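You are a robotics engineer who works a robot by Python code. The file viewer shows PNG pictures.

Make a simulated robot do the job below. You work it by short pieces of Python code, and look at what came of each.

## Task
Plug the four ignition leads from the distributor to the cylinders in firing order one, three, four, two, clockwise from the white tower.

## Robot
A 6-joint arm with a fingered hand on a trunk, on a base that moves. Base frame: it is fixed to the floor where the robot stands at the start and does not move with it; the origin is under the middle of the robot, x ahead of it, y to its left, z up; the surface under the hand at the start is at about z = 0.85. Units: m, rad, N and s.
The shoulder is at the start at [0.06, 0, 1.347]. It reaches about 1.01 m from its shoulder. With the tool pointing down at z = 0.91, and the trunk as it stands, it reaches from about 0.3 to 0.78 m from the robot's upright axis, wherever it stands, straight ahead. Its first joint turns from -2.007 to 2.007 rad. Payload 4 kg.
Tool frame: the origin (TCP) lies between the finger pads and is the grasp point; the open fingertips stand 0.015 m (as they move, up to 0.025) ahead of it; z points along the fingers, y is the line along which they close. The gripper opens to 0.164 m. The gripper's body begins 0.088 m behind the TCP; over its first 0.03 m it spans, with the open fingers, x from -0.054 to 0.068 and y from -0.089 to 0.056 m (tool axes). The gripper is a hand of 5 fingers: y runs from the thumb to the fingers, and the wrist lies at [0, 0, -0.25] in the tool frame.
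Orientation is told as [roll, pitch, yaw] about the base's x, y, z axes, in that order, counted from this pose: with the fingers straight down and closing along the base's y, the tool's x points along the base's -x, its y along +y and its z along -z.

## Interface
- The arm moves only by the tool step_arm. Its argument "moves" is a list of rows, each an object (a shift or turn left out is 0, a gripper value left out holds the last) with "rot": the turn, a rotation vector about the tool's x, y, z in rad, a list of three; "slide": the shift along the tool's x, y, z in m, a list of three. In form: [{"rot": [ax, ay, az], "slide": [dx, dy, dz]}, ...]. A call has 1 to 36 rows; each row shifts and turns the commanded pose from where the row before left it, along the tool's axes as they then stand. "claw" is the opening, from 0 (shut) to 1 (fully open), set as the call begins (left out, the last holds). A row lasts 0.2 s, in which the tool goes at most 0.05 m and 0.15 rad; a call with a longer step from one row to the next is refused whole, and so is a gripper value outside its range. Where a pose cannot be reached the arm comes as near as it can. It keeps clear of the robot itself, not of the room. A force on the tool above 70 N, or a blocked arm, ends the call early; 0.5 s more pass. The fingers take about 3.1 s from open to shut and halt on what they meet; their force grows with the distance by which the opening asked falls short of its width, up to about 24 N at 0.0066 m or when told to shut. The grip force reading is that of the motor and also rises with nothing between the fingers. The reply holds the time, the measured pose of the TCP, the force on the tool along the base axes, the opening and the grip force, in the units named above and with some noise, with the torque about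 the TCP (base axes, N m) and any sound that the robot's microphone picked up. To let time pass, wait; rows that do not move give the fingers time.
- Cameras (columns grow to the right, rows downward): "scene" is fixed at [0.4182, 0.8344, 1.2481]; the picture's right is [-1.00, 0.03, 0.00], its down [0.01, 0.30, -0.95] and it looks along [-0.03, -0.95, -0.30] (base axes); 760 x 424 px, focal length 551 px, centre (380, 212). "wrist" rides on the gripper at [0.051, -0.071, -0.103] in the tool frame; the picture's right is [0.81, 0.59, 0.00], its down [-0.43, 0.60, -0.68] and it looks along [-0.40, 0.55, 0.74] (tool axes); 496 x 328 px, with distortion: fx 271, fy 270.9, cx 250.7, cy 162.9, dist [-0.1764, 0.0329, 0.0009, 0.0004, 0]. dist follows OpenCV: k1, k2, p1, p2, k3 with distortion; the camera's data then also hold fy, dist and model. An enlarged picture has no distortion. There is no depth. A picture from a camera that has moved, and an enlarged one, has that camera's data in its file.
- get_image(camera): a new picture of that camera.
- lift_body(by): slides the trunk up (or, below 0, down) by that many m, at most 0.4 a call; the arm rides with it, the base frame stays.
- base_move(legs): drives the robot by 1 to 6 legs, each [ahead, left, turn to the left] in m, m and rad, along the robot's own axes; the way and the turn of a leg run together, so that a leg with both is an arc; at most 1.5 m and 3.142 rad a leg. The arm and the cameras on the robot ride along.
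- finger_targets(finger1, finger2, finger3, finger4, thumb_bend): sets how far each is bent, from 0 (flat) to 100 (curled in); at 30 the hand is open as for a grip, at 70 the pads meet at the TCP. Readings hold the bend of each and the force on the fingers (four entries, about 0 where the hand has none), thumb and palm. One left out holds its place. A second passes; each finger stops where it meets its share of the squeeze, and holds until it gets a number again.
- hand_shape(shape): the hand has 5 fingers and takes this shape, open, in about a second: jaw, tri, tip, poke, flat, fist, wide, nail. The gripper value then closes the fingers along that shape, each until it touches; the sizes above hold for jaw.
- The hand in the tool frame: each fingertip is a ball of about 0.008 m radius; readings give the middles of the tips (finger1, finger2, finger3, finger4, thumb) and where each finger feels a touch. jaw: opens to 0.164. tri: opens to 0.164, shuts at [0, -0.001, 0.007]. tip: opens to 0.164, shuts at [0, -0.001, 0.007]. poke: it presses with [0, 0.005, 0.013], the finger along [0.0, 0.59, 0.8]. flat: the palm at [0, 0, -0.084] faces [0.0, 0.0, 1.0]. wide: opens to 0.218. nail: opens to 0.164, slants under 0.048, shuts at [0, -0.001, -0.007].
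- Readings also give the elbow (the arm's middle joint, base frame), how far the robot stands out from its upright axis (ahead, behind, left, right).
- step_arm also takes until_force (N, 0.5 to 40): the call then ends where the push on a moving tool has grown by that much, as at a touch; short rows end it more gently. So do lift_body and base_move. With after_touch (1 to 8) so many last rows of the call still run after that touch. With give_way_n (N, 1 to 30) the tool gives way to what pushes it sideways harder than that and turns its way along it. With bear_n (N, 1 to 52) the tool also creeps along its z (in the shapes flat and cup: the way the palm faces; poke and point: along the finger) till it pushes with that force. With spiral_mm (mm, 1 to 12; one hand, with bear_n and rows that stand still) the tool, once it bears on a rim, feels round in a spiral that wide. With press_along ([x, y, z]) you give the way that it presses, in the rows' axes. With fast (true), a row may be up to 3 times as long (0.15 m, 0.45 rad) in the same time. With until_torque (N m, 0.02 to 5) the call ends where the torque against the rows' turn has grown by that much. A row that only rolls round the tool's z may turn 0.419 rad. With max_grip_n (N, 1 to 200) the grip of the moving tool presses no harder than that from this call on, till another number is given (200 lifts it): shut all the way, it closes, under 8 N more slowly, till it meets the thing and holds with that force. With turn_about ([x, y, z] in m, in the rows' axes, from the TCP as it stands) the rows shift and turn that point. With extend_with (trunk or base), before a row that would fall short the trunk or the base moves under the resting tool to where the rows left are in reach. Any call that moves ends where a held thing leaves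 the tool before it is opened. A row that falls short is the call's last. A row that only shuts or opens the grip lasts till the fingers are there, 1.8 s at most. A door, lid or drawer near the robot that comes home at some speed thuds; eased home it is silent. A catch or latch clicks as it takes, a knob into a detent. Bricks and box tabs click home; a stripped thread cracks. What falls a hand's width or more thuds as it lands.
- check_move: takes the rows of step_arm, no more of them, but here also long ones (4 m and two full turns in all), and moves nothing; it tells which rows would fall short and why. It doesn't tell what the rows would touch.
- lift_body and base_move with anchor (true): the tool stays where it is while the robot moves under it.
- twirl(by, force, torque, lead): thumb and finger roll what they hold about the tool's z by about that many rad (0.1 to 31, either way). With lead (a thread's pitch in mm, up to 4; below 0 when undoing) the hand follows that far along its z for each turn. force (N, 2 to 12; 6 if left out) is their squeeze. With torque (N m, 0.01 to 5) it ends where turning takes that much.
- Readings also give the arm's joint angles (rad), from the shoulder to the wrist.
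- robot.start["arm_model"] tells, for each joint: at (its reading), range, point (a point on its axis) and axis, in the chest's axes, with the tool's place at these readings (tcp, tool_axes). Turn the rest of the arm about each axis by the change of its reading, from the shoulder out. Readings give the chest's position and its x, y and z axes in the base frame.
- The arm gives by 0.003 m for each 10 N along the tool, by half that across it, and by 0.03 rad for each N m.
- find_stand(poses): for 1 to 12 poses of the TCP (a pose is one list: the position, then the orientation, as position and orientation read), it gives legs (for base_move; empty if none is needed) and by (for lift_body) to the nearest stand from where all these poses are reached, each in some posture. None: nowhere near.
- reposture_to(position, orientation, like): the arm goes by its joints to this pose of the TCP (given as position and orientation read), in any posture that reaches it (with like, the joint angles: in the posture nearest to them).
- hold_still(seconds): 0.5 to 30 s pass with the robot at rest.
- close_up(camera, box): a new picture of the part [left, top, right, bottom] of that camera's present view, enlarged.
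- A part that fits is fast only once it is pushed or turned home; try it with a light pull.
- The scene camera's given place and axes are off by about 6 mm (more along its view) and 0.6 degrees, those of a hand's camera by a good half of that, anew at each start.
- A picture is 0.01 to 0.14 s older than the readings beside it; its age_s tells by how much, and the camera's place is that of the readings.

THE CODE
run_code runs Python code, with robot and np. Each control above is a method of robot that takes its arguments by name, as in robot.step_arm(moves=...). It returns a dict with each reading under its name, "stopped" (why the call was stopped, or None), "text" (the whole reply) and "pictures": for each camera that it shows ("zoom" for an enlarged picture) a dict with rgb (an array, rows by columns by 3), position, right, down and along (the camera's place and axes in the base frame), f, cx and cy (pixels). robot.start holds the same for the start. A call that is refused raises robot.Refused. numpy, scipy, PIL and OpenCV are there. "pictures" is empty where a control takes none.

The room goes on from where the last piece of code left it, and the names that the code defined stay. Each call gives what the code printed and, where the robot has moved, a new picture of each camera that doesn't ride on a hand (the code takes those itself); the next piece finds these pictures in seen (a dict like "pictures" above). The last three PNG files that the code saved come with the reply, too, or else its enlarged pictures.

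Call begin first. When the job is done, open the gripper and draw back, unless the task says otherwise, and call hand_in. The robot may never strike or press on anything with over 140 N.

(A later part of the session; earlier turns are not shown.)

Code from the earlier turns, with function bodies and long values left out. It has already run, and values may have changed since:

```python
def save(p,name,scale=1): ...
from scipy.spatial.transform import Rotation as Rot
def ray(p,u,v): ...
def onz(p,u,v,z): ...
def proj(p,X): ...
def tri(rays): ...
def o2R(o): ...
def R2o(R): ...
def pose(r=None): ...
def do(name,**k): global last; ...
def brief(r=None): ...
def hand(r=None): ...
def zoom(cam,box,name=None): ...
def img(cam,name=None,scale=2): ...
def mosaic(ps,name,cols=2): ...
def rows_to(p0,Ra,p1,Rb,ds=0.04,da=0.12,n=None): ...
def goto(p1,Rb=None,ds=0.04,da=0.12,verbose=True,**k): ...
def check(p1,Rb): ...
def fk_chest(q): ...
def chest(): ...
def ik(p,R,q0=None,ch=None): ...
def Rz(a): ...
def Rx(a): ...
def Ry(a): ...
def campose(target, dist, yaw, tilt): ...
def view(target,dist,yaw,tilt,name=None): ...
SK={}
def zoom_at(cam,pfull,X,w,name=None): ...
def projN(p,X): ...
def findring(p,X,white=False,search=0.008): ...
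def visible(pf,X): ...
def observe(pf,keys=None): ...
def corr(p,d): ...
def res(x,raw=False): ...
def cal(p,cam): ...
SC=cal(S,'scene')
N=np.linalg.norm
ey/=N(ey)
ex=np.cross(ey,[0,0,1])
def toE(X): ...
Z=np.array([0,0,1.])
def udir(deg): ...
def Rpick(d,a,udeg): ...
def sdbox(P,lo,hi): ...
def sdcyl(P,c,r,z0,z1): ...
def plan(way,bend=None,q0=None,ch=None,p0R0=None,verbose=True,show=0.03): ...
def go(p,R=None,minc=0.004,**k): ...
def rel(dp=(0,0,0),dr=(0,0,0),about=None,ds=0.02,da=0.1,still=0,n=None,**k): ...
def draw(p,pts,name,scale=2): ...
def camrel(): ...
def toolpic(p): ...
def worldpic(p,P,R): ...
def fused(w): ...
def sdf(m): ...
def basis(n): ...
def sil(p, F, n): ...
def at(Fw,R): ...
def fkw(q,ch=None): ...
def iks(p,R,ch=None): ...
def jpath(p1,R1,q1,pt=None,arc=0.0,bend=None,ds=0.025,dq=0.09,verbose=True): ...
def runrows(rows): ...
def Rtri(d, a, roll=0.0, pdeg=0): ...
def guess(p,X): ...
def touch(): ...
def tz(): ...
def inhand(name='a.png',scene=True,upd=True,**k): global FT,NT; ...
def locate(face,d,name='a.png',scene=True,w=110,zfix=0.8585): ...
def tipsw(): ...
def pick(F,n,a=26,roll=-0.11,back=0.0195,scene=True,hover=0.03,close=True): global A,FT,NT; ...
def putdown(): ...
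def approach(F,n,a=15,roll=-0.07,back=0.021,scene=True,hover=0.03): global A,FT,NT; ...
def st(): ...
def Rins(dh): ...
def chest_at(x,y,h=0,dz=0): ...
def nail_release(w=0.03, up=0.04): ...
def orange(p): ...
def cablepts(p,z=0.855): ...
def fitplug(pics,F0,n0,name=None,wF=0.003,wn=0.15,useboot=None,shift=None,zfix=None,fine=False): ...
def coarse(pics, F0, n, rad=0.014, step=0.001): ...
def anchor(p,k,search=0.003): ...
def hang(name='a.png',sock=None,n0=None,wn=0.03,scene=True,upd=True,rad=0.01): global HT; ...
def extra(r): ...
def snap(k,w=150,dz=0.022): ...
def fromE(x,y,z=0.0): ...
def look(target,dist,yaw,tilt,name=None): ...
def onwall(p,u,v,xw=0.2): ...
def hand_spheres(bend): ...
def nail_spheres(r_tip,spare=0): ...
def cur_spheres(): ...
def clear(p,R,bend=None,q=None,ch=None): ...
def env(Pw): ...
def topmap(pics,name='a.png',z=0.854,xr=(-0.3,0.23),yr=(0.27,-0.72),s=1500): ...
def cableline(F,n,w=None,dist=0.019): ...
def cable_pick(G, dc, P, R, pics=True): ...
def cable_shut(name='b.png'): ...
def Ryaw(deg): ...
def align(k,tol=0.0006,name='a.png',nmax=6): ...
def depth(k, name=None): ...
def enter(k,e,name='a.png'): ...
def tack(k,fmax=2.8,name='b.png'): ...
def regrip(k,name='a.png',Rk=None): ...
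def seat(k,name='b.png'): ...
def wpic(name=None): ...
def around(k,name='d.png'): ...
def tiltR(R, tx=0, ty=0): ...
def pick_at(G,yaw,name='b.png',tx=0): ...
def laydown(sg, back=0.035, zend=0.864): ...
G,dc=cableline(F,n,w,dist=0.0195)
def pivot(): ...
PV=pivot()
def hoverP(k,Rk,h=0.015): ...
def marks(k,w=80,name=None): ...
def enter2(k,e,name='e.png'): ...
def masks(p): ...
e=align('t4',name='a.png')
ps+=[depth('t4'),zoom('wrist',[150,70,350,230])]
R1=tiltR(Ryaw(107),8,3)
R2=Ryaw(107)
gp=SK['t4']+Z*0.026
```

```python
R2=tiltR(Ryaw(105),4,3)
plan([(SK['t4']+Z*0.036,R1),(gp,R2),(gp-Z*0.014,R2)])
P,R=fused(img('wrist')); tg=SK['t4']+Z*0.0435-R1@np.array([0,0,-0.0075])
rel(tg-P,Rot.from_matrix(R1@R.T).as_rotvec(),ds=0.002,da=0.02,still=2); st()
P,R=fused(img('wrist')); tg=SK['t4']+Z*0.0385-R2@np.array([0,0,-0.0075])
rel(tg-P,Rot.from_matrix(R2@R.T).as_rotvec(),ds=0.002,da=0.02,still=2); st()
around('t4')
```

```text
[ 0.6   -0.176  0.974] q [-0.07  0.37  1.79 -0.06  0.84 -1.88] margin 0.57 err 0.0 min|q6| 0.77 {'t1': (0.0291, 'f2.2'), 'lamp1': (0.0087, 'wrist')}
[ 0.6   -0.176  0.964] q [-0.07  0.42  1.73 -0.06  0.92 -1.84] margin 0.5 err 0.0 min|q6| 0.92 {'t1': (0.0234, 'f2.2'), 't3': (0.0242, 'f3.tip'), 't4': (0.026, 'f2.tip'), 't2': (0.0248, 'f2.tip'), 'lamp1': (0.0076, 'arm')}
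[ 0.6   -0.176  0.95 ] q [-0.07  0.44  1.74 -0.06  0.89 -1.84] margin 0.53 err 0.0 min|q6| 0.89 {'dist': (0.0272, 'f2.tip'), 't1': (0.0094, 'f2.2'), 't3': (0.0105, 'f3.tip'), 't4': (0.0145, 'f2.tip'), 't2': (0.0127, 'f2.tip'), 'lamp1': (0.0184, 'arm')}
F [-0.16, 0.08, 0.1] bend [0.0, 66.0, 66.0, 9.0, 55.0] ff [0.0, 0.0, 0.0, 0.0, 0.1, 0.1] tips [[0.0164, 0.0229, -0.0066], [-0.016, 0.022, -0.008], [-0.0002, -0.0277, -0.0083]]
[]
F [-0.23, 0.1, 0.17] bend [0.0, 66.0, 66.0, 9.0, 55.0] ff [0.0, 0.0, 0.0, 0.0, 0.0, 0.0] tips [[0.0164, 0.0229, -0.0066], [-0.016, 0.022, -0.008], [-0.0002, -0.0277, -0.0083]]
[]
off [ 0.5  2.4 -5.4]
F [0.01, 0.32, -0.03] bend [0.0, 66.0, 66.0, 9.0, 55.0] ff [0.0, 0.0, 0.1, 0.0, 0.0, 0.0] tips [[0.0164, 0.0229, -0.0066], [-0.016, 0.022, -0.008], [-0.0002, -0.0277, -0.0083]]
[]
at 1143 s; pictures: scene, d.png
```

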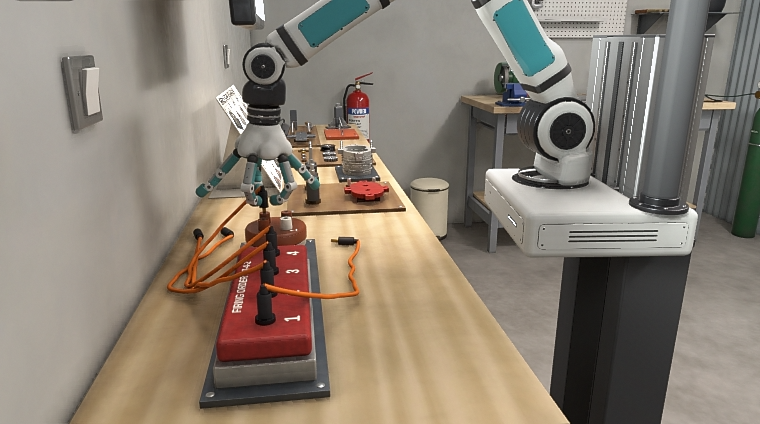

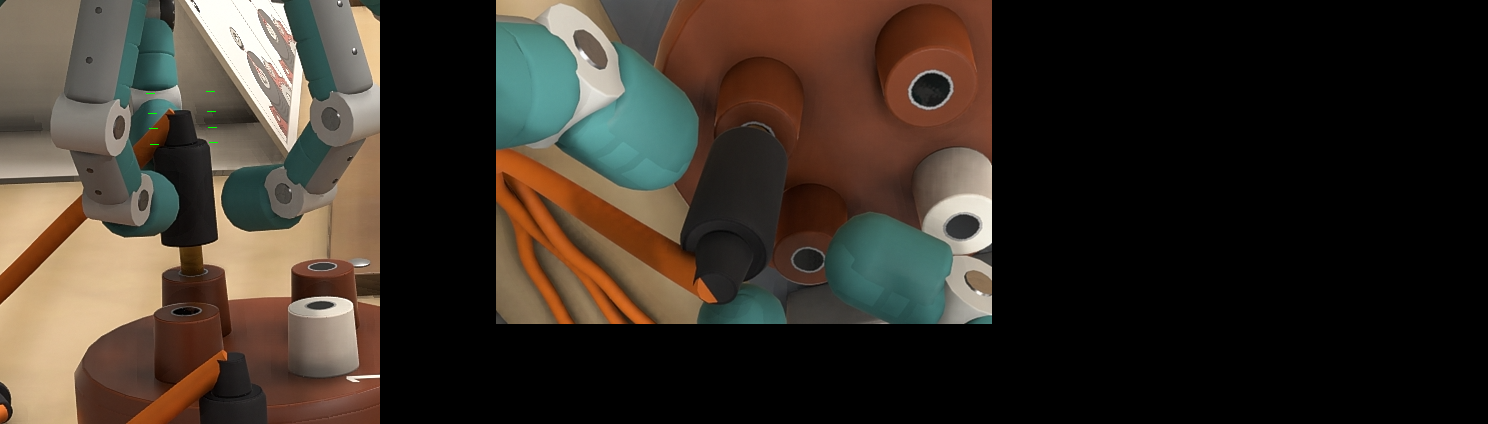

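```python
r=do('step_arm',moves=[{}]*8,claw=0,max_grip_n=5); st()
rel([0,0,-0.003],ds=0.001,still=2); st()
print(seat('t4'))
```

```text
F [-0.22, 0.07, 0.25] bend [23.0, 72.0, 72.0, 23.0, 61.0] ff [0.0, 4.0, 1.9, 0.0, 5.5, 0.0] tips [[0.009, 0.0127, -0.0061], [-0.0094, 0.0123, -0.008], [0.0, -0.0139, -0.0074]]
['touch: [-, [0.0067, 0.0066, -0.0061], [-0.0057, 0.0065, -0.0076], -, [0.002, -0.0096, -0.0067]]']
F [-0.71, 0.01, 4.5] bend [23.0, 72.0, 72.0, 23.0, 61.0] ff [0.0, 5.0, 2.3, 0.0, 6.7, 0.0] tips [[0.009, 0.0127, -0.0061], [-0.0094, 0.0123, -0.008], [0.0, -0.0142, -0.0077]]
['touch: [-, [0.0065, 0.0066, -0.0056], [-0.0056, 0.0063, -0.0075], -, [0.0006, -0.009, -0.0079]]']
F [-1.27, -0.27, 3.91] bend [26.0, 72.0, 73.0, 26.0, 61.0] ff [0.1, 14.3, 11.6, 0.0, 21.4, 0.0] tips [[0.0089, 0.0118, -0.0073], [-0.0075, 0.0113, -0.0083], [0.0, -0.0142, -0.0077]]
['touch: [-, [0.0078, 0.0066, -0.003], [-0.0057, 0.0059, -0.0066], -, [0.0013, -0.0088, -0.0052]]']
[0.6023, -0.175, 0.9614] [-0.56, -0.61, 2.68] [0.1, 14.1, 11.2, 0.1, 21.8, 0.0] []
[0.6024, -0.1755, 0.9593] [1.42, -2.13, 3.91] [0.0, 12.7, 11.3, 0.0, 23.4, 0.0] []
[0.6008, -0.1752, 0.9582] [1.16, -0.65, 6.59] [0.0, 14.5, 11.9, 0.1, 24.4, 0.0] []
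[0.6014, -0.175, 0.9583] [0.97, -1.37, 9.98] [0.0, 15.2, 12.2, 0.0, 25.8, 0.0] []
[0.6018, -0.1741, 0.9568] [0.21, -2.53, 12.34] [0.0, 15.5, 10.8, 0.1, 26.2, 0.0] []
[0.6023, -0.1746, 0.956] [0.21, -2.69, 15.32] [0.0, 16.5, 11.2, 0.0, 27.4, 0.0] []
[0.6023, -0.1744, 0.9517] [0.89, -1.32, 11.68] [0.0, 16.7, 11.1, 0.0, 27.0, 0.0] ['heard: snap']
[0.6023, -0.1745, 0.9516] [0.76, -0.91, 14.78] [0.0, 17.9, 11.1, 0.1, 27.4, 0.1] []
[0.6023, -0.1748, 0.9513] [0.29, -1.57, 19.15] [0.1, 17.8, 14.9, 0.0, 28.0, 0.1] []
unload [2.34, -2.61, 6.71] ['stops so far: 1']
['stops so far: 1']
F [0.03, 0.32, 0.25] bend [0.0, 64.0, 65.0, 0.0, 53.0] ff [0.0, 0.1, 0.0, 0.0, 0.1, 0.0] tips [[0.0168, 0.0241, -0.0075], [-0.0165, 0.0225, -0.0067], [0.0006, -0.0289, -0.0086]]
[]
True
at 1168 s; pictures: scene, b.png
```

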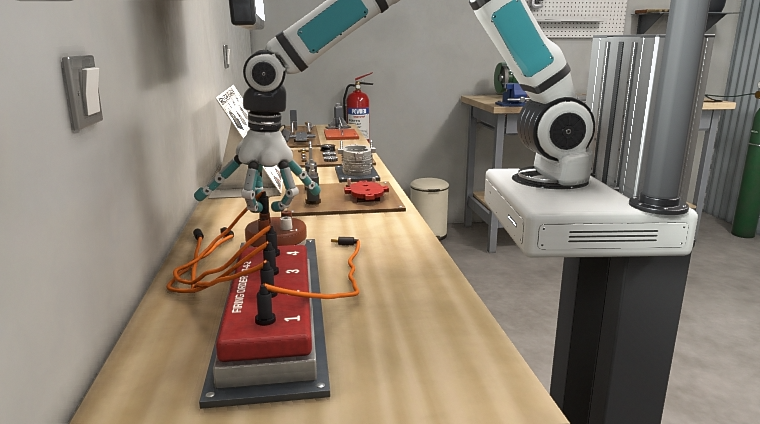

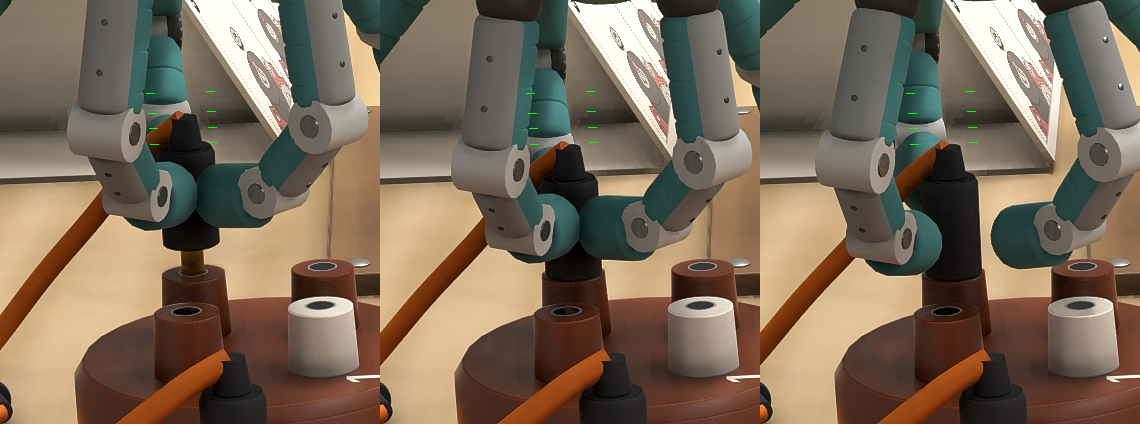

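```python
P,R=pose()
go(P+Z*0.012,tiltR(Ryaw(105),7,4),ds=0.003,da=0.02,minc=-0.01,until_force=4)
go(P+Z*0.045,tiltR(Ryaw(105),16,6),ds=0.004,da=0.03,minc=-0.01,until_force=4); st()
go(fromE(-0.08,-0.30,1.015),tiltR(Ryaw(90),10,0),ds=0.015)
go(fromE(-0.085,-0.40,0.99),Ryaw(36),ds=0.015); do('hold_still',seconds=0.5)
r=do('hand_shape',shape='jaw'); w,P,R=wpic(); pics=[w]
go(fromE(-0.04,-0.44,0.93),ds=0.02); go(fromE(0.05,-0.44,0.915),Ryaw(36),ds=0.02); do('hold_still',seconds=0.5); w,P,R=wpic(); pics.append(w)
go(fromE(0.05,-0.44,0.915),Ryaw(66),ds=0.02); do('hold_still',seconds=0.5); w,P,R=wpic('a.png'); pics.append(w)
topmap(pics,'b.png',xr=(-0.1,0.23),yr=(-0.05,-0.6),s=2000)
```

```text
t 1169.4 stop None pos [0.6024, -0.175, 0.9614] ori [-0.094, -0.099, 0.376] F [0.7, 0.1, -0.2] w 0.0413 gf 0.1 q [-0.077, 0.396, 0.0, 1.778, -0.079, 0.843, -1.819]
   err 0.0042 0.0055
t 1171.8 stop None pos [0.5988, -0.1754, 0.9983] ori [-0.18, -0.239, 0.397] F [-0.5, -1.2, -0.2] w 0.0413 gf 0.1 q [-0.093, 0.257, 0.0, 1.899, -0.154, 0.709, -1.752]
   err 0.0025 0.0044
F [-0.15, 0.21, 0.21] bend [0.0, 64.0, 65.0, 0.0, 53.0] ff [0.0, 0.0, 0.1, 0.0, 0.0, 0.1] tips [[0.0168, 0.0241, -0.0075], [-0.0165, 0.0225, -0.0067], [0.0006, -0.0289, -0.0086]]
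[]
t 1174.2 stop None pos [0.504, -0.1979, 1.0127] ori [0.0, -0.182, 0.112] F [-1.4, -0.1, 0.0] w 0.0413 gf 0.0 q [0.002, 0.044, 0.0, 2.103, 0.028, 0.813, -1.702]
   err 0.0036 0.0076
t 1176.2 stop None pos [0.5058, -0.3004, 0.9923] ori [-0.007, 0.004, -0.833] F [0.3, -0.1, 0.0] w 0.0413 gf 0.1 q [0.204, 0.222, 0.0, 1.934, -0.003, 0.993, -0.942]
   err 0.0032 0.0082
t 1179.7 stop None pos [0.5567, -0.331, 0.9289] ori [-0.008, 0.0, -0.829] F [0.4, -0.7, 0.5] w 0.1636 gf 0.0 q [0.244, 0.449, 0.0, 1.785, -0.005, 0.911, -0.984]
   err 0.0032 0.002
t 1181.2 stop None pos [0.6481, -0.3261, 0.9151] ori [0.002, 0.004, -0.84] F [0.6, 0.4, 0.0] w 0.1636 gf 0.0 q [0.202, 0.681, 0.0, 1.449, 0.007, 1.014, -0.941]
   err 0.0028 0.0094
t 1183.1 stop None pos [0.6446, -0.3224, 0.9147] ori [0.002, 0.002, -0.3] F [0.2, -0.5, -0.6] w 0.1636 gf 0.1 q [0.199, 0.67, 0.0, 1.464, 0.003, 1.005, -1.473]
   err 0.0023 0.0086
at 1184 s; pictures: scene, a.png, b.png
```

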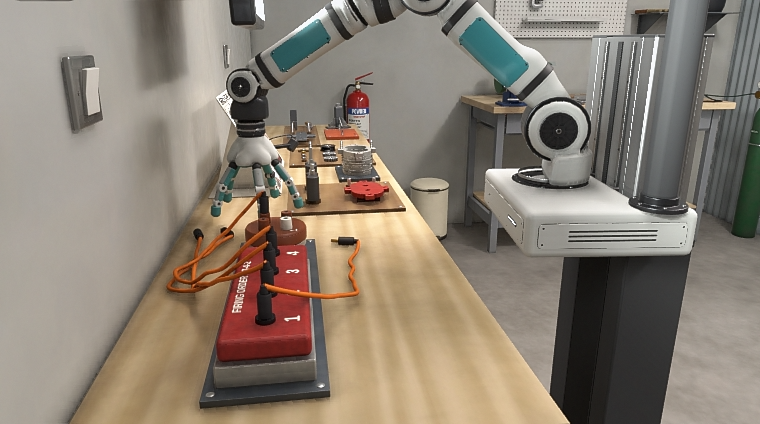

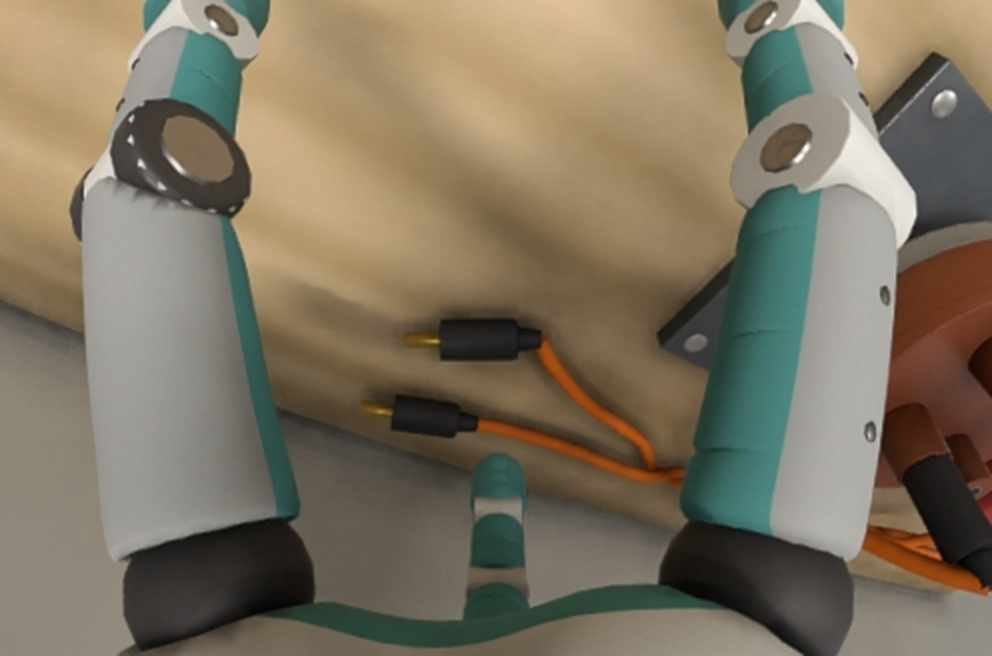

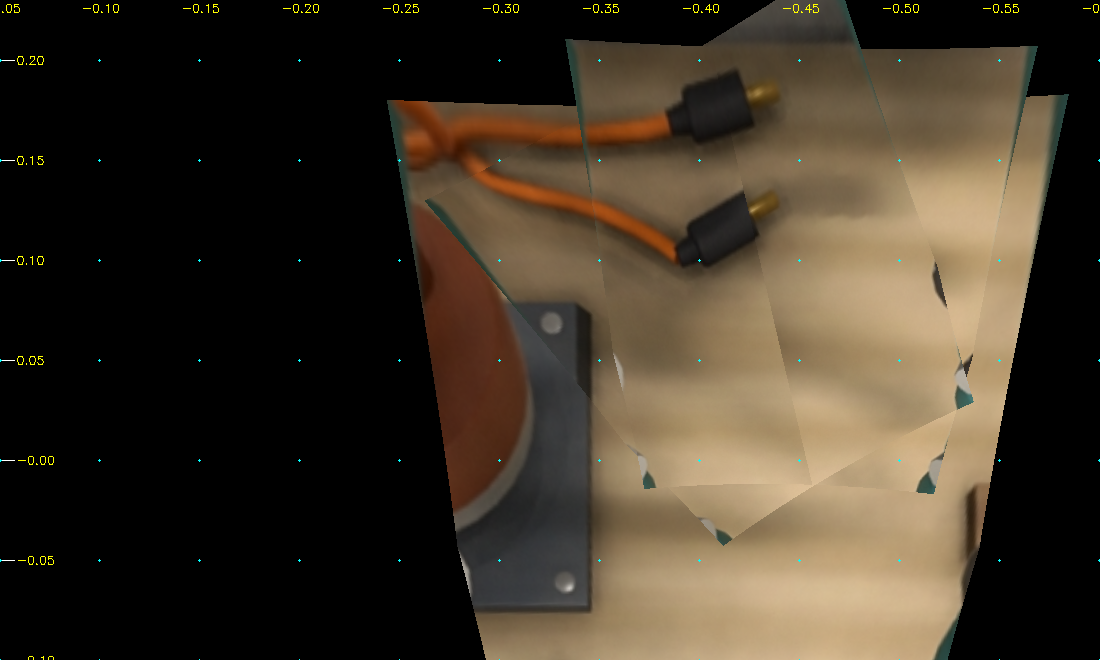

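```python
r=do('hand_shape',shape='nail'); do('step_arm',moves=[{}]*8,claw=0.019/0.164); st()
go(fromE(0.05,-0.44,0.915),Ryaw(148),ds=0.015)
plan([(fromE(0.095,-0.39,0.895),Ryaw(148)),(fromE(0.111,-0.374,0.875),Ryaw(150)),(fromE(0.111,-0.374,0.853),Ryaw(150))])
go(fromE(0.095,-0.39,0.895),Ryaw(148),ds=0.01,until_force=3); st()
w,P,R=wpic('a.png'); topmap([w],'c.png',xr=(0.0,0.22),yr=(-0.2,-0.5),s=2500)
F0,d0=guess(w,fromE(0.125,-0.43,0.86))
F,n,P,R=locate(F0,d0,'b.png',scene=False)
G,dc=cableline(F,n,w); print(toE(G),np.degrees(np.arctan2(-dc@ex,dc@ey)),np.degrees(np.arctan2(-n@ex,n@ey)))
```

```text
F [0.12, -0.11, 0.27] bend [0.0, 71.0, 71.0, 0.0, 60.0] ff [0.1, 0.0, 0.0, 0.1, 0.0, 0.0] tips [[0.0095, 0.0139, -0.0079], [-0.0103, 0.0145, -0.0064], [-0.001, -0.0181, -0.0066]]
[]
t 1192.3 stop None pos [0.6472, -0.325, 0.916] ori [-0.003, 0.002, 1.124] F [0.3, -0.5, 0.7] w 0.0188 gf 0.1 q [0.199, 0.672, 0.0, 1.459, -0.002, 1.007, -2.897]
   err 0.0017 0.0037
[ 0.685 -0.269  0.895] q [ 0.1   0.79  1.32  0.    1.03 -2.8 ] margin 0.14 err 0.0 min|q6| 1.02 {'wall': (0.0186, 'f4.tip'), 'lamp1': (0.0142, 'arm')}
[ 0.7   -0.252  0.875] q [ 0.07  0.85  1.26  0.    1.03 -2.81] margin 0.2 err 0.0 min|q6| 1.03 {'table': (0.0235, 'f2.tip'), 'wall': (0.0053, 'f4.tip'), 'plate': (0.0232, 'f3.2'), 'lamp1': (0.0182, 'arm')}
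[ 0.7   -0.252  0.853] q [ 0.07  0.88  1.27  0.    0.99 -2.81] margin 0.2 err 0.0 min|q6| 0.99 {'table': (0.0015, 'f2.tip'), 'wall': (0.0053, 'f4.tip'), 'plate': (0.0106, 'f3.1')}
t 1195.5 stop None pos [0.6858, -0.2687, 0.894] ori [0.003, -0.004, 1.123] F [-0.2, -0.5, -0.4] w 0.0188 gf 0.1 q [0.105, 0.784, 0.0, 1.326, 0.005, 1.03, -2.803]
   err 0.0013 0.005
F [-0.52, 0.49, -0.02] bend [0.0, 71.0, 71.0, 0.0, 60.0] ff [0.0, 0.1, 0.1, 0.0, 0.0, 0.0] tips [[0.0095, 0.0139, -0.0079], [-0.0103, 0.0145, -0.0064], [-0.001, -0.0181, -0.0066]]
[]
face [ 0.7132 -0.3005  0.8584] n [ 0.5832 -0.8075  0.0885] E [ 0.1191 -0.4241  0.8584] [(22, 32)] 0.101 []
Traceback (most recent call last):
  File "code156", line 8, in <module>
    G,dc=cableline(F,n,w); print(toE(G),np.degrees(np.arctan2(-dc@ex,dc@ey)),np.degrees(np.arctan2(-n@ex,n@ey)))
         ~~~~~~~~~^^^^^^^
  File "code78", line 8, in cableline
    if k.sum()<8: raise RuntimeError('no cable at neck')
                  ^^^^^^^^^^^^^^^^^^^^^^^^^^^^^^^^^^^^^^
RuntimeError: no cable at neck
at 1196 s; pictures: scene, a.png, c.png, b.png
```

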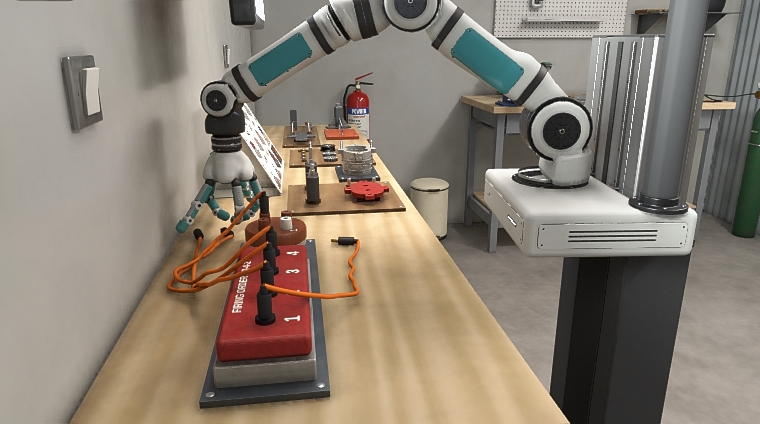

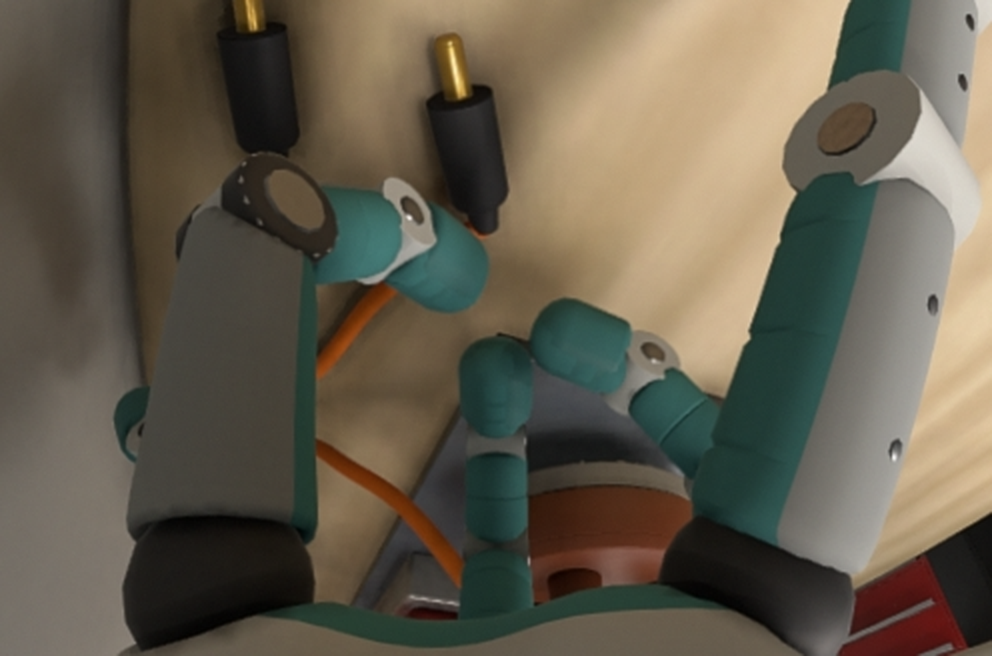

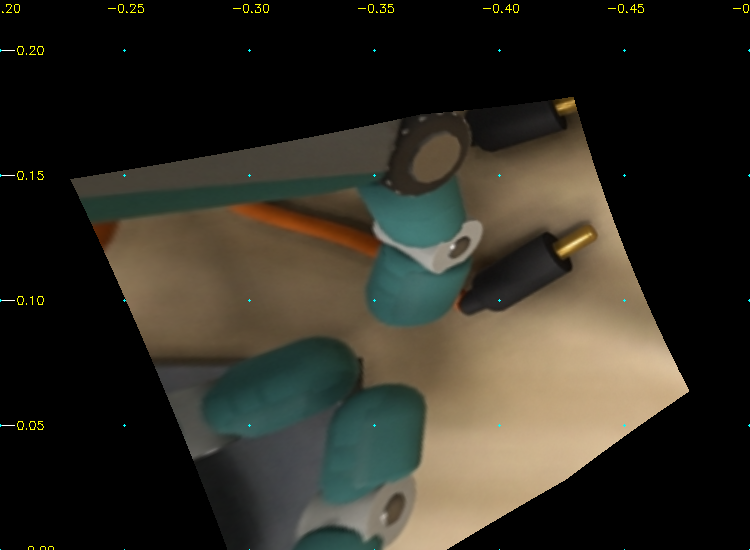

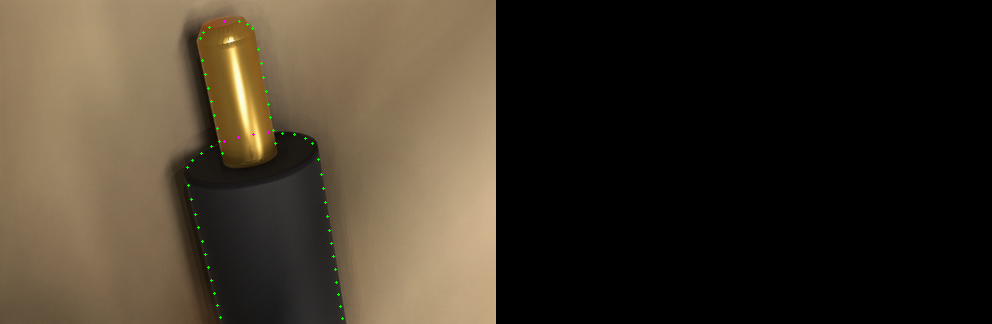

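```python
G,dc=cableline(F,n,pics[-1],dist=0.019); yw=np.degrees(np.arctan2(-dc@ex,dc@ey)); print(toE(G),yw)
C=toE(cablepts(pics[-1],0.8565)); g=toE(G); k=(N(C[:,:2]-g[:2],axis=1)<0.007); print(C[k].mean(0))
pick_at(G*[1,1,0]+Z*0.856,149)
```

```text
neck [ 0.0982 -0.3871  0.8584] cable dir E [0.68 0.73] pts 185 smax 0.03
[ 0.1112 -0.3732  0.8584] 136.82047942918106
[ 0.1111 -0.3731  0.8565]
[ 0.698 -0.25   0.875] q [ 0.07  0.84  1.27  0.    1.03 -2.79] margin 0.21 err 0.0 min|q6| 1.03 {'wall': (0.005, 'f4.tip'), 'lamp1': (0.0184, 'arm')}
[ 0.698 -0.25   0.857] q [ 0.07  0.87  1.27  0.    1.   -2.79] margin 0.22 err 0.0 min|q6| 1.0 {'table': (0.0055, 'f2.tip'), 'wall': (0.005, 'f4.tip'), 'plate': (0.0116, 'f3.2')}
F [0.28, 0.14, 1.51] bend [0.0, 72.0, 71.0, 0.0, 60.0] ff [0.0, 0.0, 0.3, 0.0, 0.7, 0.0] tips [[0.0095, 0.0139, -0.0079], [-0.0101, 0.0144, -0.0079], [0.0004, -0.0163, -0.0068]]
['touch: [-, -, -, -, [-0.0009, -0.0165, -0.0001]]']
z 0.8511702105331238 off [-0.0005  0.0007 -0.0027]
at 1202 s; pictures: scene, b.png
```

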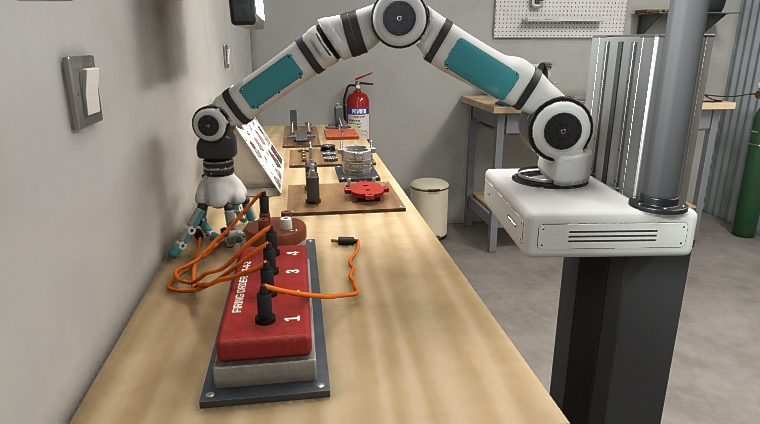

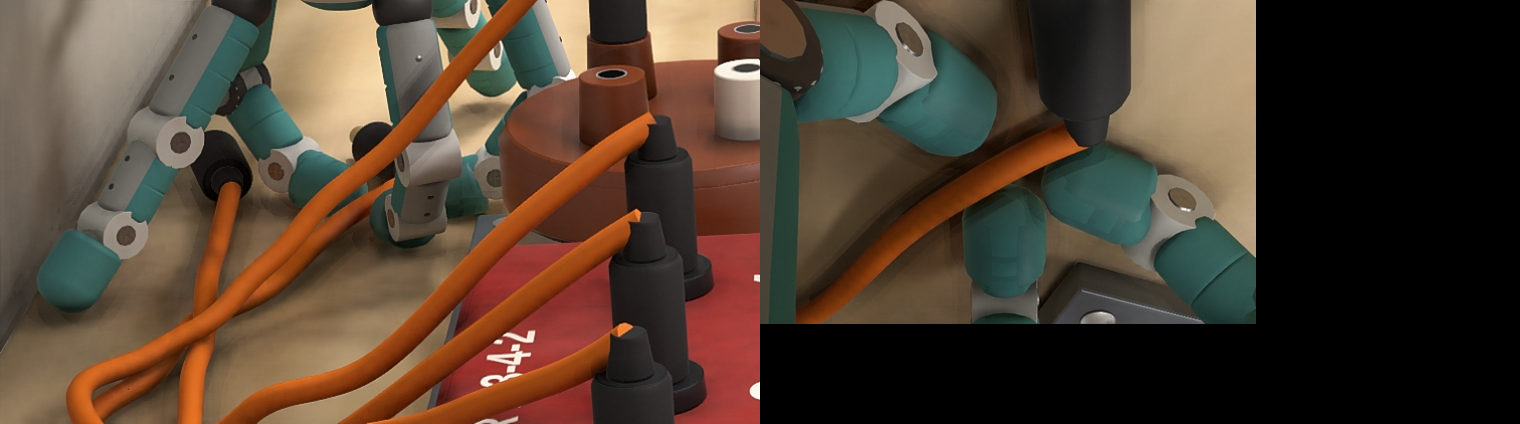

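```python
cable_shut('a.png')
P,R=pose()
way=[(fromE(0.095,-0.385,0.895),Ryaw(146)),(fromE(0.05,-0.405,0.925),tiltR(Ryaw(132),4,0))]
plan(way)
```

```text
F [0.44, 0.1, 8.16] bend [12.0, 74.0, 74.0, 12.0, 63.0] ff [3.3, 0.0, 0.1, 4.6, 0.0, 0.0] tips [[0.0064, 0.0091, -0.0066], [-0.0073, 0.0089, -0.0073], [0.0002, -0.0101, -0.007]]
['touch: [[0.1045, -0.0336, 0.0023], -, -, [-0.1049, -0.0337, 0.0012], -]']
z 0.8528422119442185 grip 18.0 0.0046
F [0.12, 0.1, -0.1] bend [17.0, 74.0, 74.0, 18.0, 63.0] ff [0.1, 0.0, 0.0, 0.0, 0.0, 0.0] tips [[0.0064, 0.0091, -0.0066], [-0.0073, 0.0089, -0.0073], [0.0002, -0.0101, -0.007]]
[]
grip 17.7 0.0046
[ 0.685 -0.264  0.895] q [ 0.1   0.79  1.32  0.    1.03 -2.76] margin 0.23 err 0.0 min|q6| 1.02 {'table': (0.0236, 'f4.tip'), 'wall': (0.0234, 'f4.tip'), 'plate': (0.0269, 'f3.2'), 'lamp1': (0.0137, 'arm')}
[ 0.642 -0.289  0.925] q [ 0.16  0.6   1.56  0.02  0.91 -2.59] margin 0.3 err 0.0 min|q6| 0.91 {'lamp1': (0.0142, 'arm')}
at 1207 s; pictures: scene, a.png
```

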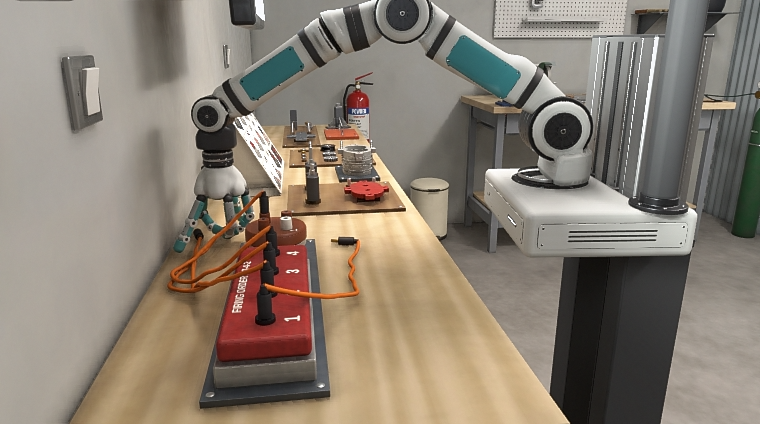

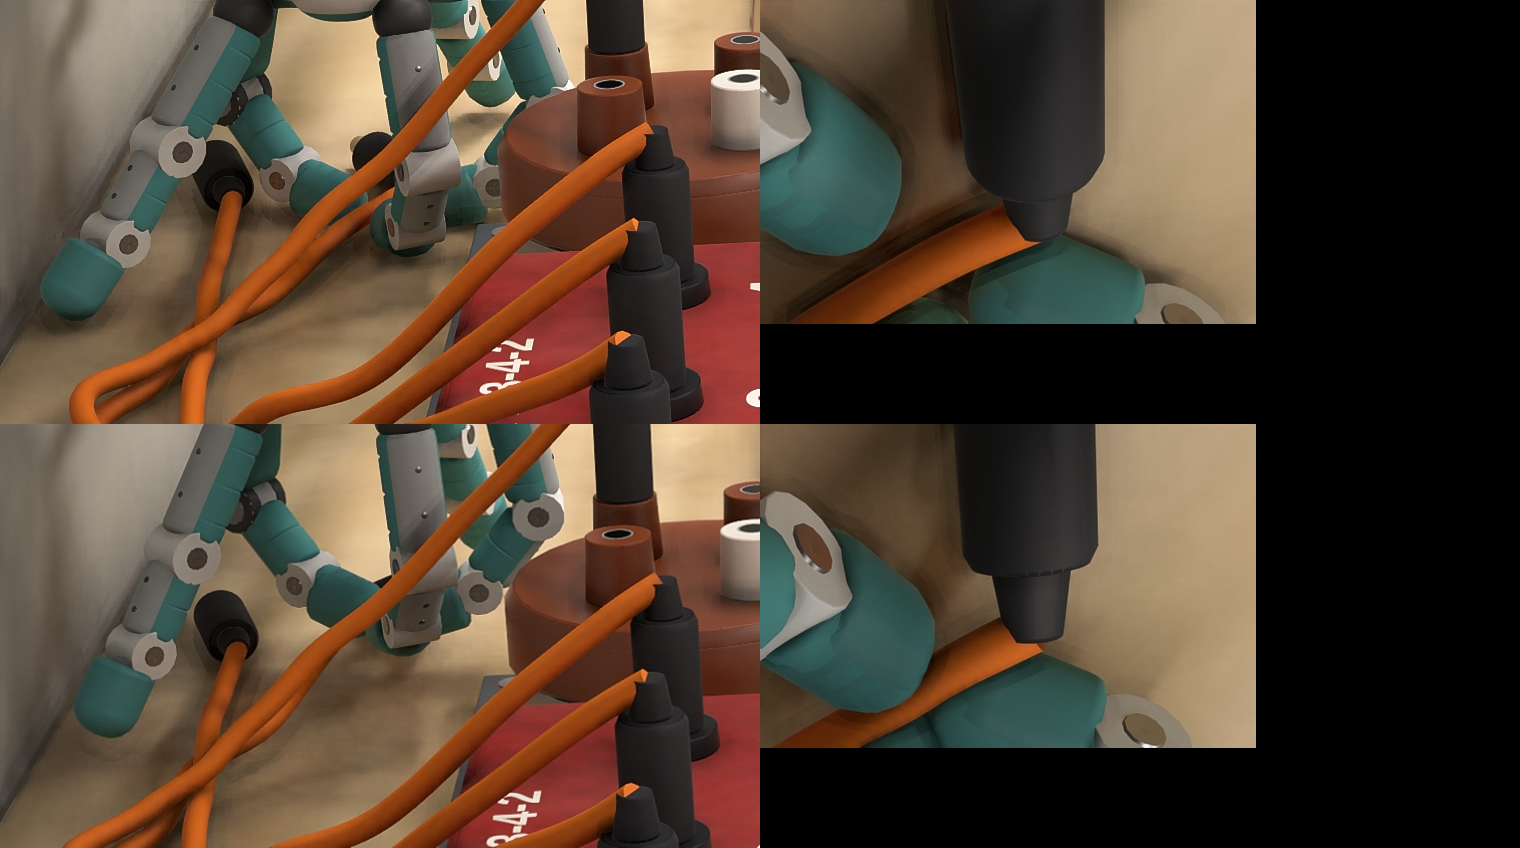

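```python
for p,R_ in way: go(p,R_,ds=0.005,da=0.04,verbose=False)
st(); do('hold_still',seconds=3)
P,R=pose(); HT=PV+R.T@(-Z)*0.0425; h=hang('b.png',scene=False); PV=pivot(); print(PV)
for yaw in(80,95,110):
    Rk=tiltR(Ryaw(yaw),10,0); hov=hoverP('t3',Rk); print(yaw)
    plan([(hov,Rk),(hov-Z*0.032,Rk)],p0R0=(hov+Z*0.01,Rk))
Rk=tiltR(Ryaw(95),12,0); hov=hoverP('t3',Rk)
way=[(fromE(0.025,-0.40,0.97),tiltR(Ryaw(115),16,0)),(fromE(0.005,-0.37,1.025),tiltR(Ryaw(100),25,2)),(fromE(0.005,-0.29,1.035),tiltR(Ryaw(95),22,4)),(fromE(0.015,-0.245,1.03),tiltR(Ryaw(95),16,2)),(hov,Rk)]
plan(way)
```

```text
F [-0.61, 0.11, -0.32] bend [17.0, 74.0, 74.0, 18.0, 63.0] ff [0.0, 0.0, 0.0, 0.1, 0.0, 0.0] tips [[0.0064, 0.0091, -0.0066], [-0.0073, 0.0089, -0.0073], [0.0002, -0.0101, -0.007]]
[]
face [ 0.6284 -0.305   0.8911] n [ 0.0317  0.0172 -0.9994] tool [0.0211 0.0004 0.0344] [(0, 40)] 0.043 [ 0. -0.] 
[ 0.0188 -0.0017 -0.008 ]
80
[ 0.616 -0.135  1.008] q [-0.11  0.36  1.72  0.    0.89 -1.39] margin 0.52 err 0.0 min|q6| 0.89 {'plug_t4': (0.0172, 'f5.2'), 'lamp1': (0.0032, 'wrist')}
[ 0.616 -0.135  0.976] q [-0.11  0.39  1.75  0.    0.82 -1.39] margin 0.56 err 0.0 min|q6| 0.82 {'t1': (0.0265, 'f1.tip'), 'plug_t4': (-0.0047, 'f5.1'), 'lamp1': (0.0105, 'wrist')}
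95
[ 0.615 -0.13   1.008] q [-0.12  0.35  1.72 -0.    0.89 -1.65] margin 0.52 err 0.0 min|q6| 0.89 {'plug_t4': (0.0229, 'f5.2'), 'lamp1': (0.0078, 'wrist')}
[ 0.615 -0.13   0.976] q [-0.12  0.39  1.75 -0.    0.82 -1.65] margin 0.56 err 0.0 min|q6| 0.82 {'plug_t4': (0.0059, 'f5.1'), 't2': (0.0203, 'f1.tip'), 'lamp1': (0.0147, 'wrist')}
110
[ 0.613 -0.125  1.007] q [-0.13  0.35  1.73 -0.    0.89 -1.9 ] margin 0.53 err 0.0 min|q6| 0.89 {'plug_t4': (0.0298, 'f5.2'), 'lamp1': (0.0125, 'wrist')}
[ 0.613 -0.125  0.975] q [-0.13  0.39  1.76 -0.    0.82 -1.9 ] margin 0.56 err 0.0 min|q6| 0.82 {'plug_t4': (0.0163, 'f5.1'), 't2': (0.0176, 'f1.tip'), 'lamp1': (0.019, 'wrist')}
[ 0.617 -0.287  0.97 ] q [ 0.18  0.36  1.83  0.13  0.69 -2.39] margin 0.46 err 0.0 min|q6| 0.69 {'lamp1': (0.0186, 'arm')}
[ 0.594 -0.259  1.025] q [ 0.14  0.14  2.01  0.14  0.56 -2.1 ] margin 0.46 err 0.0 min|q6| 0.56 {}
[ 0.585 -0.18   1.035] q [-0.06  0.12  2.   -0.08  0.64 -1.66] margin 0.44 err 0.0 min|q6| 0.57 {}
[ 0.59  -0.134  1.03 ] q [-0.14  0.21  1.88 -0.06  0.78 -1.59] margin 0.48 err 0.0 min|q6| 0.71 {}
[ 0.615 -0.13   1.008] q [-0.12  0.33  1.75 -0.    0.84 -1.65] margin 0.57 err 0.0 min|q6| 0.81 {'plug_t4': (0.0234, 'f5.2'), 'lamp1': (0.0099, 'wrist')}
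at 1216 s; pictures: scene, b.png
```

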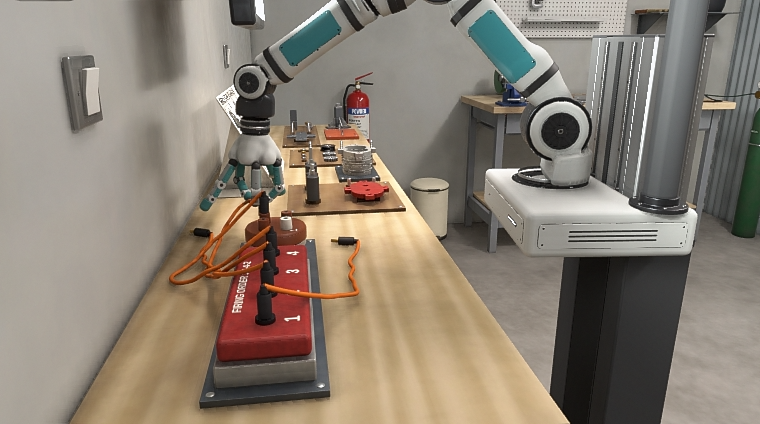

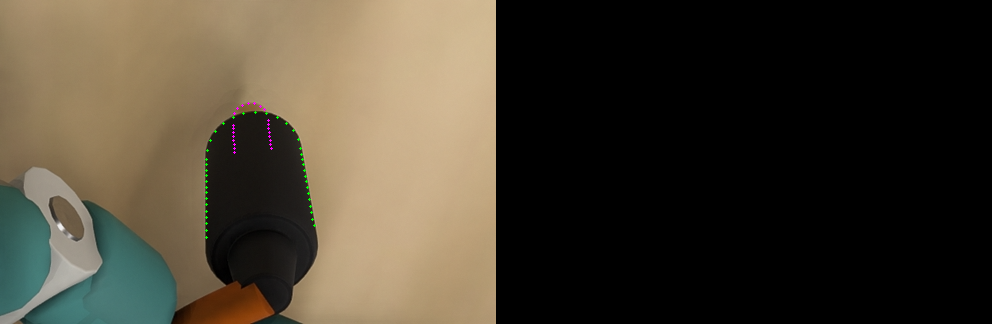

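```python
Rk=tiltR(Ryaw(104),12,0); hov=hoverP('t3',Rk)
way=[(fromE(0.025,-0.40,0.97),tiltR(Ryaw(115),16,0)),(fromE(0.005,-0.37,1.025),tiltR(Ryaw(100),25,2)),(fromE(0.005,-0.29,1.035),tiltR(Ryaw(98),22,4)),(fromE(0.015,-0.24,1.03),tiltR(Ryaw(102),16,2)),(hov,Rk)]
ps=[]
for p,R_ in way:
    go(p,R_,ds=0.006,da=0.03,verbose=False); r=do('hold_still',seconds=0.5); print(r['mean force']); ps.append(zoom_at('scene',SC,fromE(0.08,-0.25,0.94),220))
    if N(r['mean force'])>2.5: break
mosaic(ps[1:],'a.png')
st(); do('hold_still',seconds=4)
P,R=pose(); HT=PV+R.T@(-Z)*0.0425
h=hang('b.png','t3')
```

```text
[-0.24, 0.34, -0.72]
[-0.09, -0.22, -0.62]
[0.18, -0.5, -0.56]
[-0.27, -0.8, -0.8]
[0.02, -0.15, -0.34]
F [-0.28, -0.22, -0.37] bend [17.0, 74.0, 74.0, 18.0, 63.0] ff [0.0, 0.0, 0.1, 0.1, 0.1, 0.0] tips [[0.0066, 0.0086, -0.0082], [-0.007, 0.0084, -0.0071], [0.0002, -0.0101, -0.007]]
[]
face [ 0.5912 -0.1329  0.9692] n [ 0.0118  0.0351 -0.9993] tool [0.0292 0.003  0.0335] [(17, 25), (0, 21)] 0.158 [-0.2 -0.   0.8 -0.1] ('tip off mm', array([-4.4,  3.2, 14.5]), [array([-2.1 , -0.52]), None])
at 1242 s; pictures: scene, a.png, b.png
```

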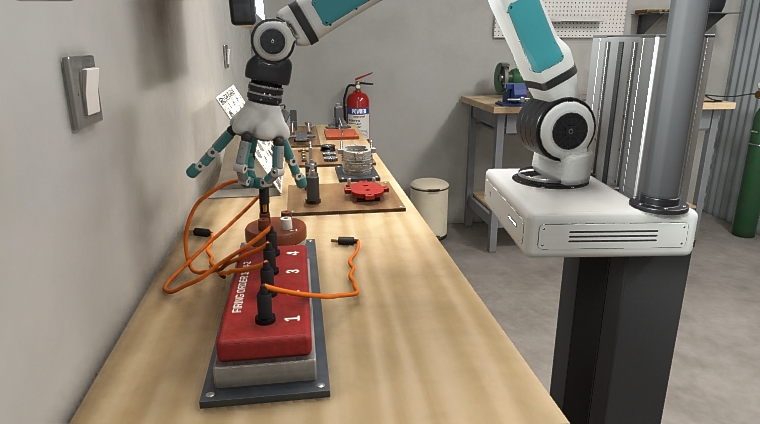

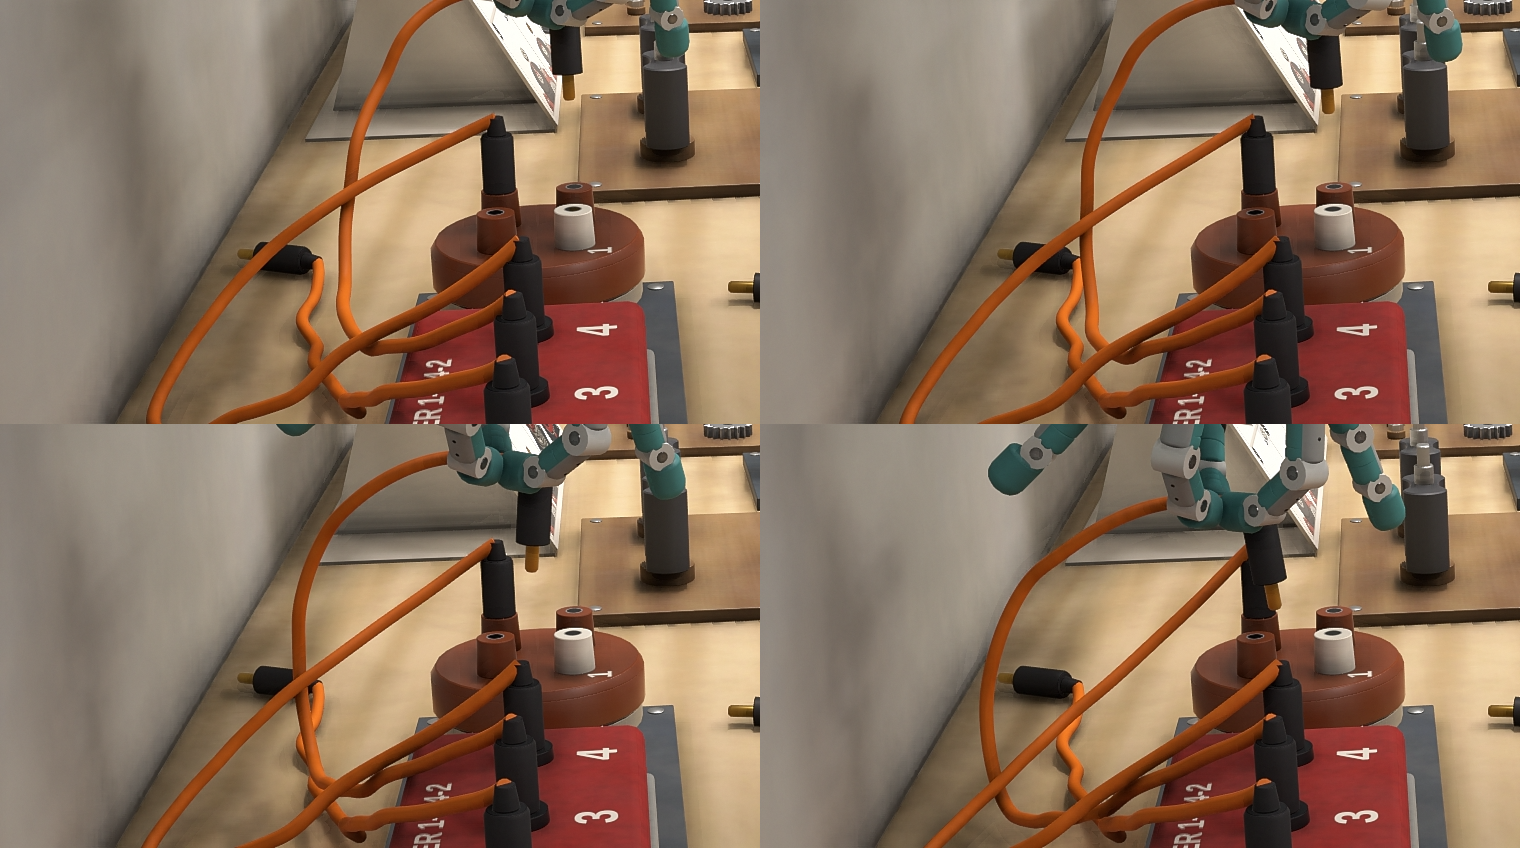

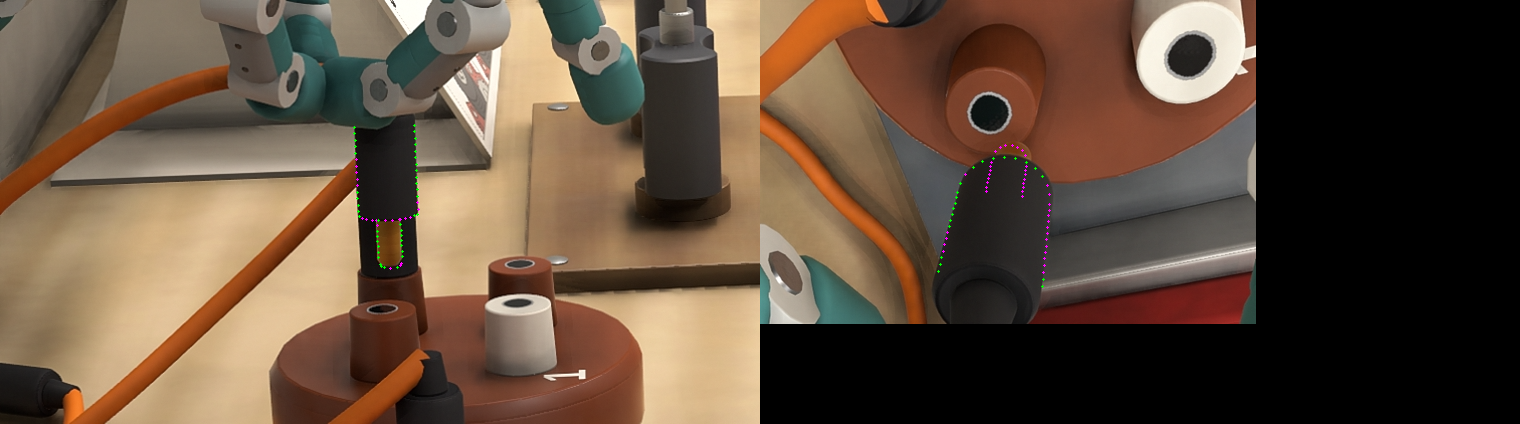

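```python
do('hold_still',seconds=4)
e=align('t3',name='c.png',tol=0.0007); print(e)
```

```text
face [ 0.5905 -0.1331  0.9693] n [-0.0054 -0.0145 -0.9999] tool [0.0299 0.0031 0.0332] [(20, 21), (0, 22)] 0.141 [ 0.1  0.  -0.4  0.1] ('tip off mm', array([-5.4,  2.1, 14.6]), [array([-2.12, -0.54]), None])
face [ 0.5904 -0.133   0.9694] n [-0.0058 -0.0129 -0.9999] tool [0.0299 0.0032 0.0331] [(20, 21), (0, 21)] 0.148 [ 0.1  0.  -0.4  0.1] ('tip off mm', array([-5.5,  2.3, 14.7]), [array([-2.12, -0.54]), None])
face [ 0.5971 -0.1366  0.9694] n [ 0.0078 -0.0252 -0.9997] tool [0.0295 0.0021 0.0324] [(20, 22), (0, 18)] 0.141 [ 0.1  0.  -0.4  0.1] ('tip off mm', array([ 1.5, -1.6, 14.6]), [array([-1.97, -0.45]), None])
face [ 0.596  -0.1365  0.9691] n [-0.0212 -0.0354 -0.9991] tool [0.0305 0.0026 0.0324] [(21, 21), (0, 18)] 0.173 [ 0.2  0.  -0.9  0.1] ('tip off mm', array([-0.1, -1.6, 14.4]), [array([-1.98, -0.41]), array([0.16, 0.01])])
face [ 0.5958 -0.1349  0.958 ] n [ 0.0078 -0.0046 -1.    ] tool [0.0295 0.0028 0.0341] [(12, 16), (0, 24)] 0.181 [ 0.2  0.  -0.6  0.1] ('tip off mm', array([0.1, 0.5, 3.3]), [array([-1.55,  0.08]), None])
face [ 0.5956 -0.135   0.9578] n [-0.0043  0.0135 -0.9999] tool [0.0298 0.0028 0.0343] [(9, 16), (0, 18)] 0.16 [ 0.1  0.  -0.3  0.1] ('tip off mm', array([-0.3,  0.7,  3.1]), [array([-1.58,  0.09]), None])
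[-0.0001  0.0006  0.0032]
at 1256 s; pictures: scene, c.png
```

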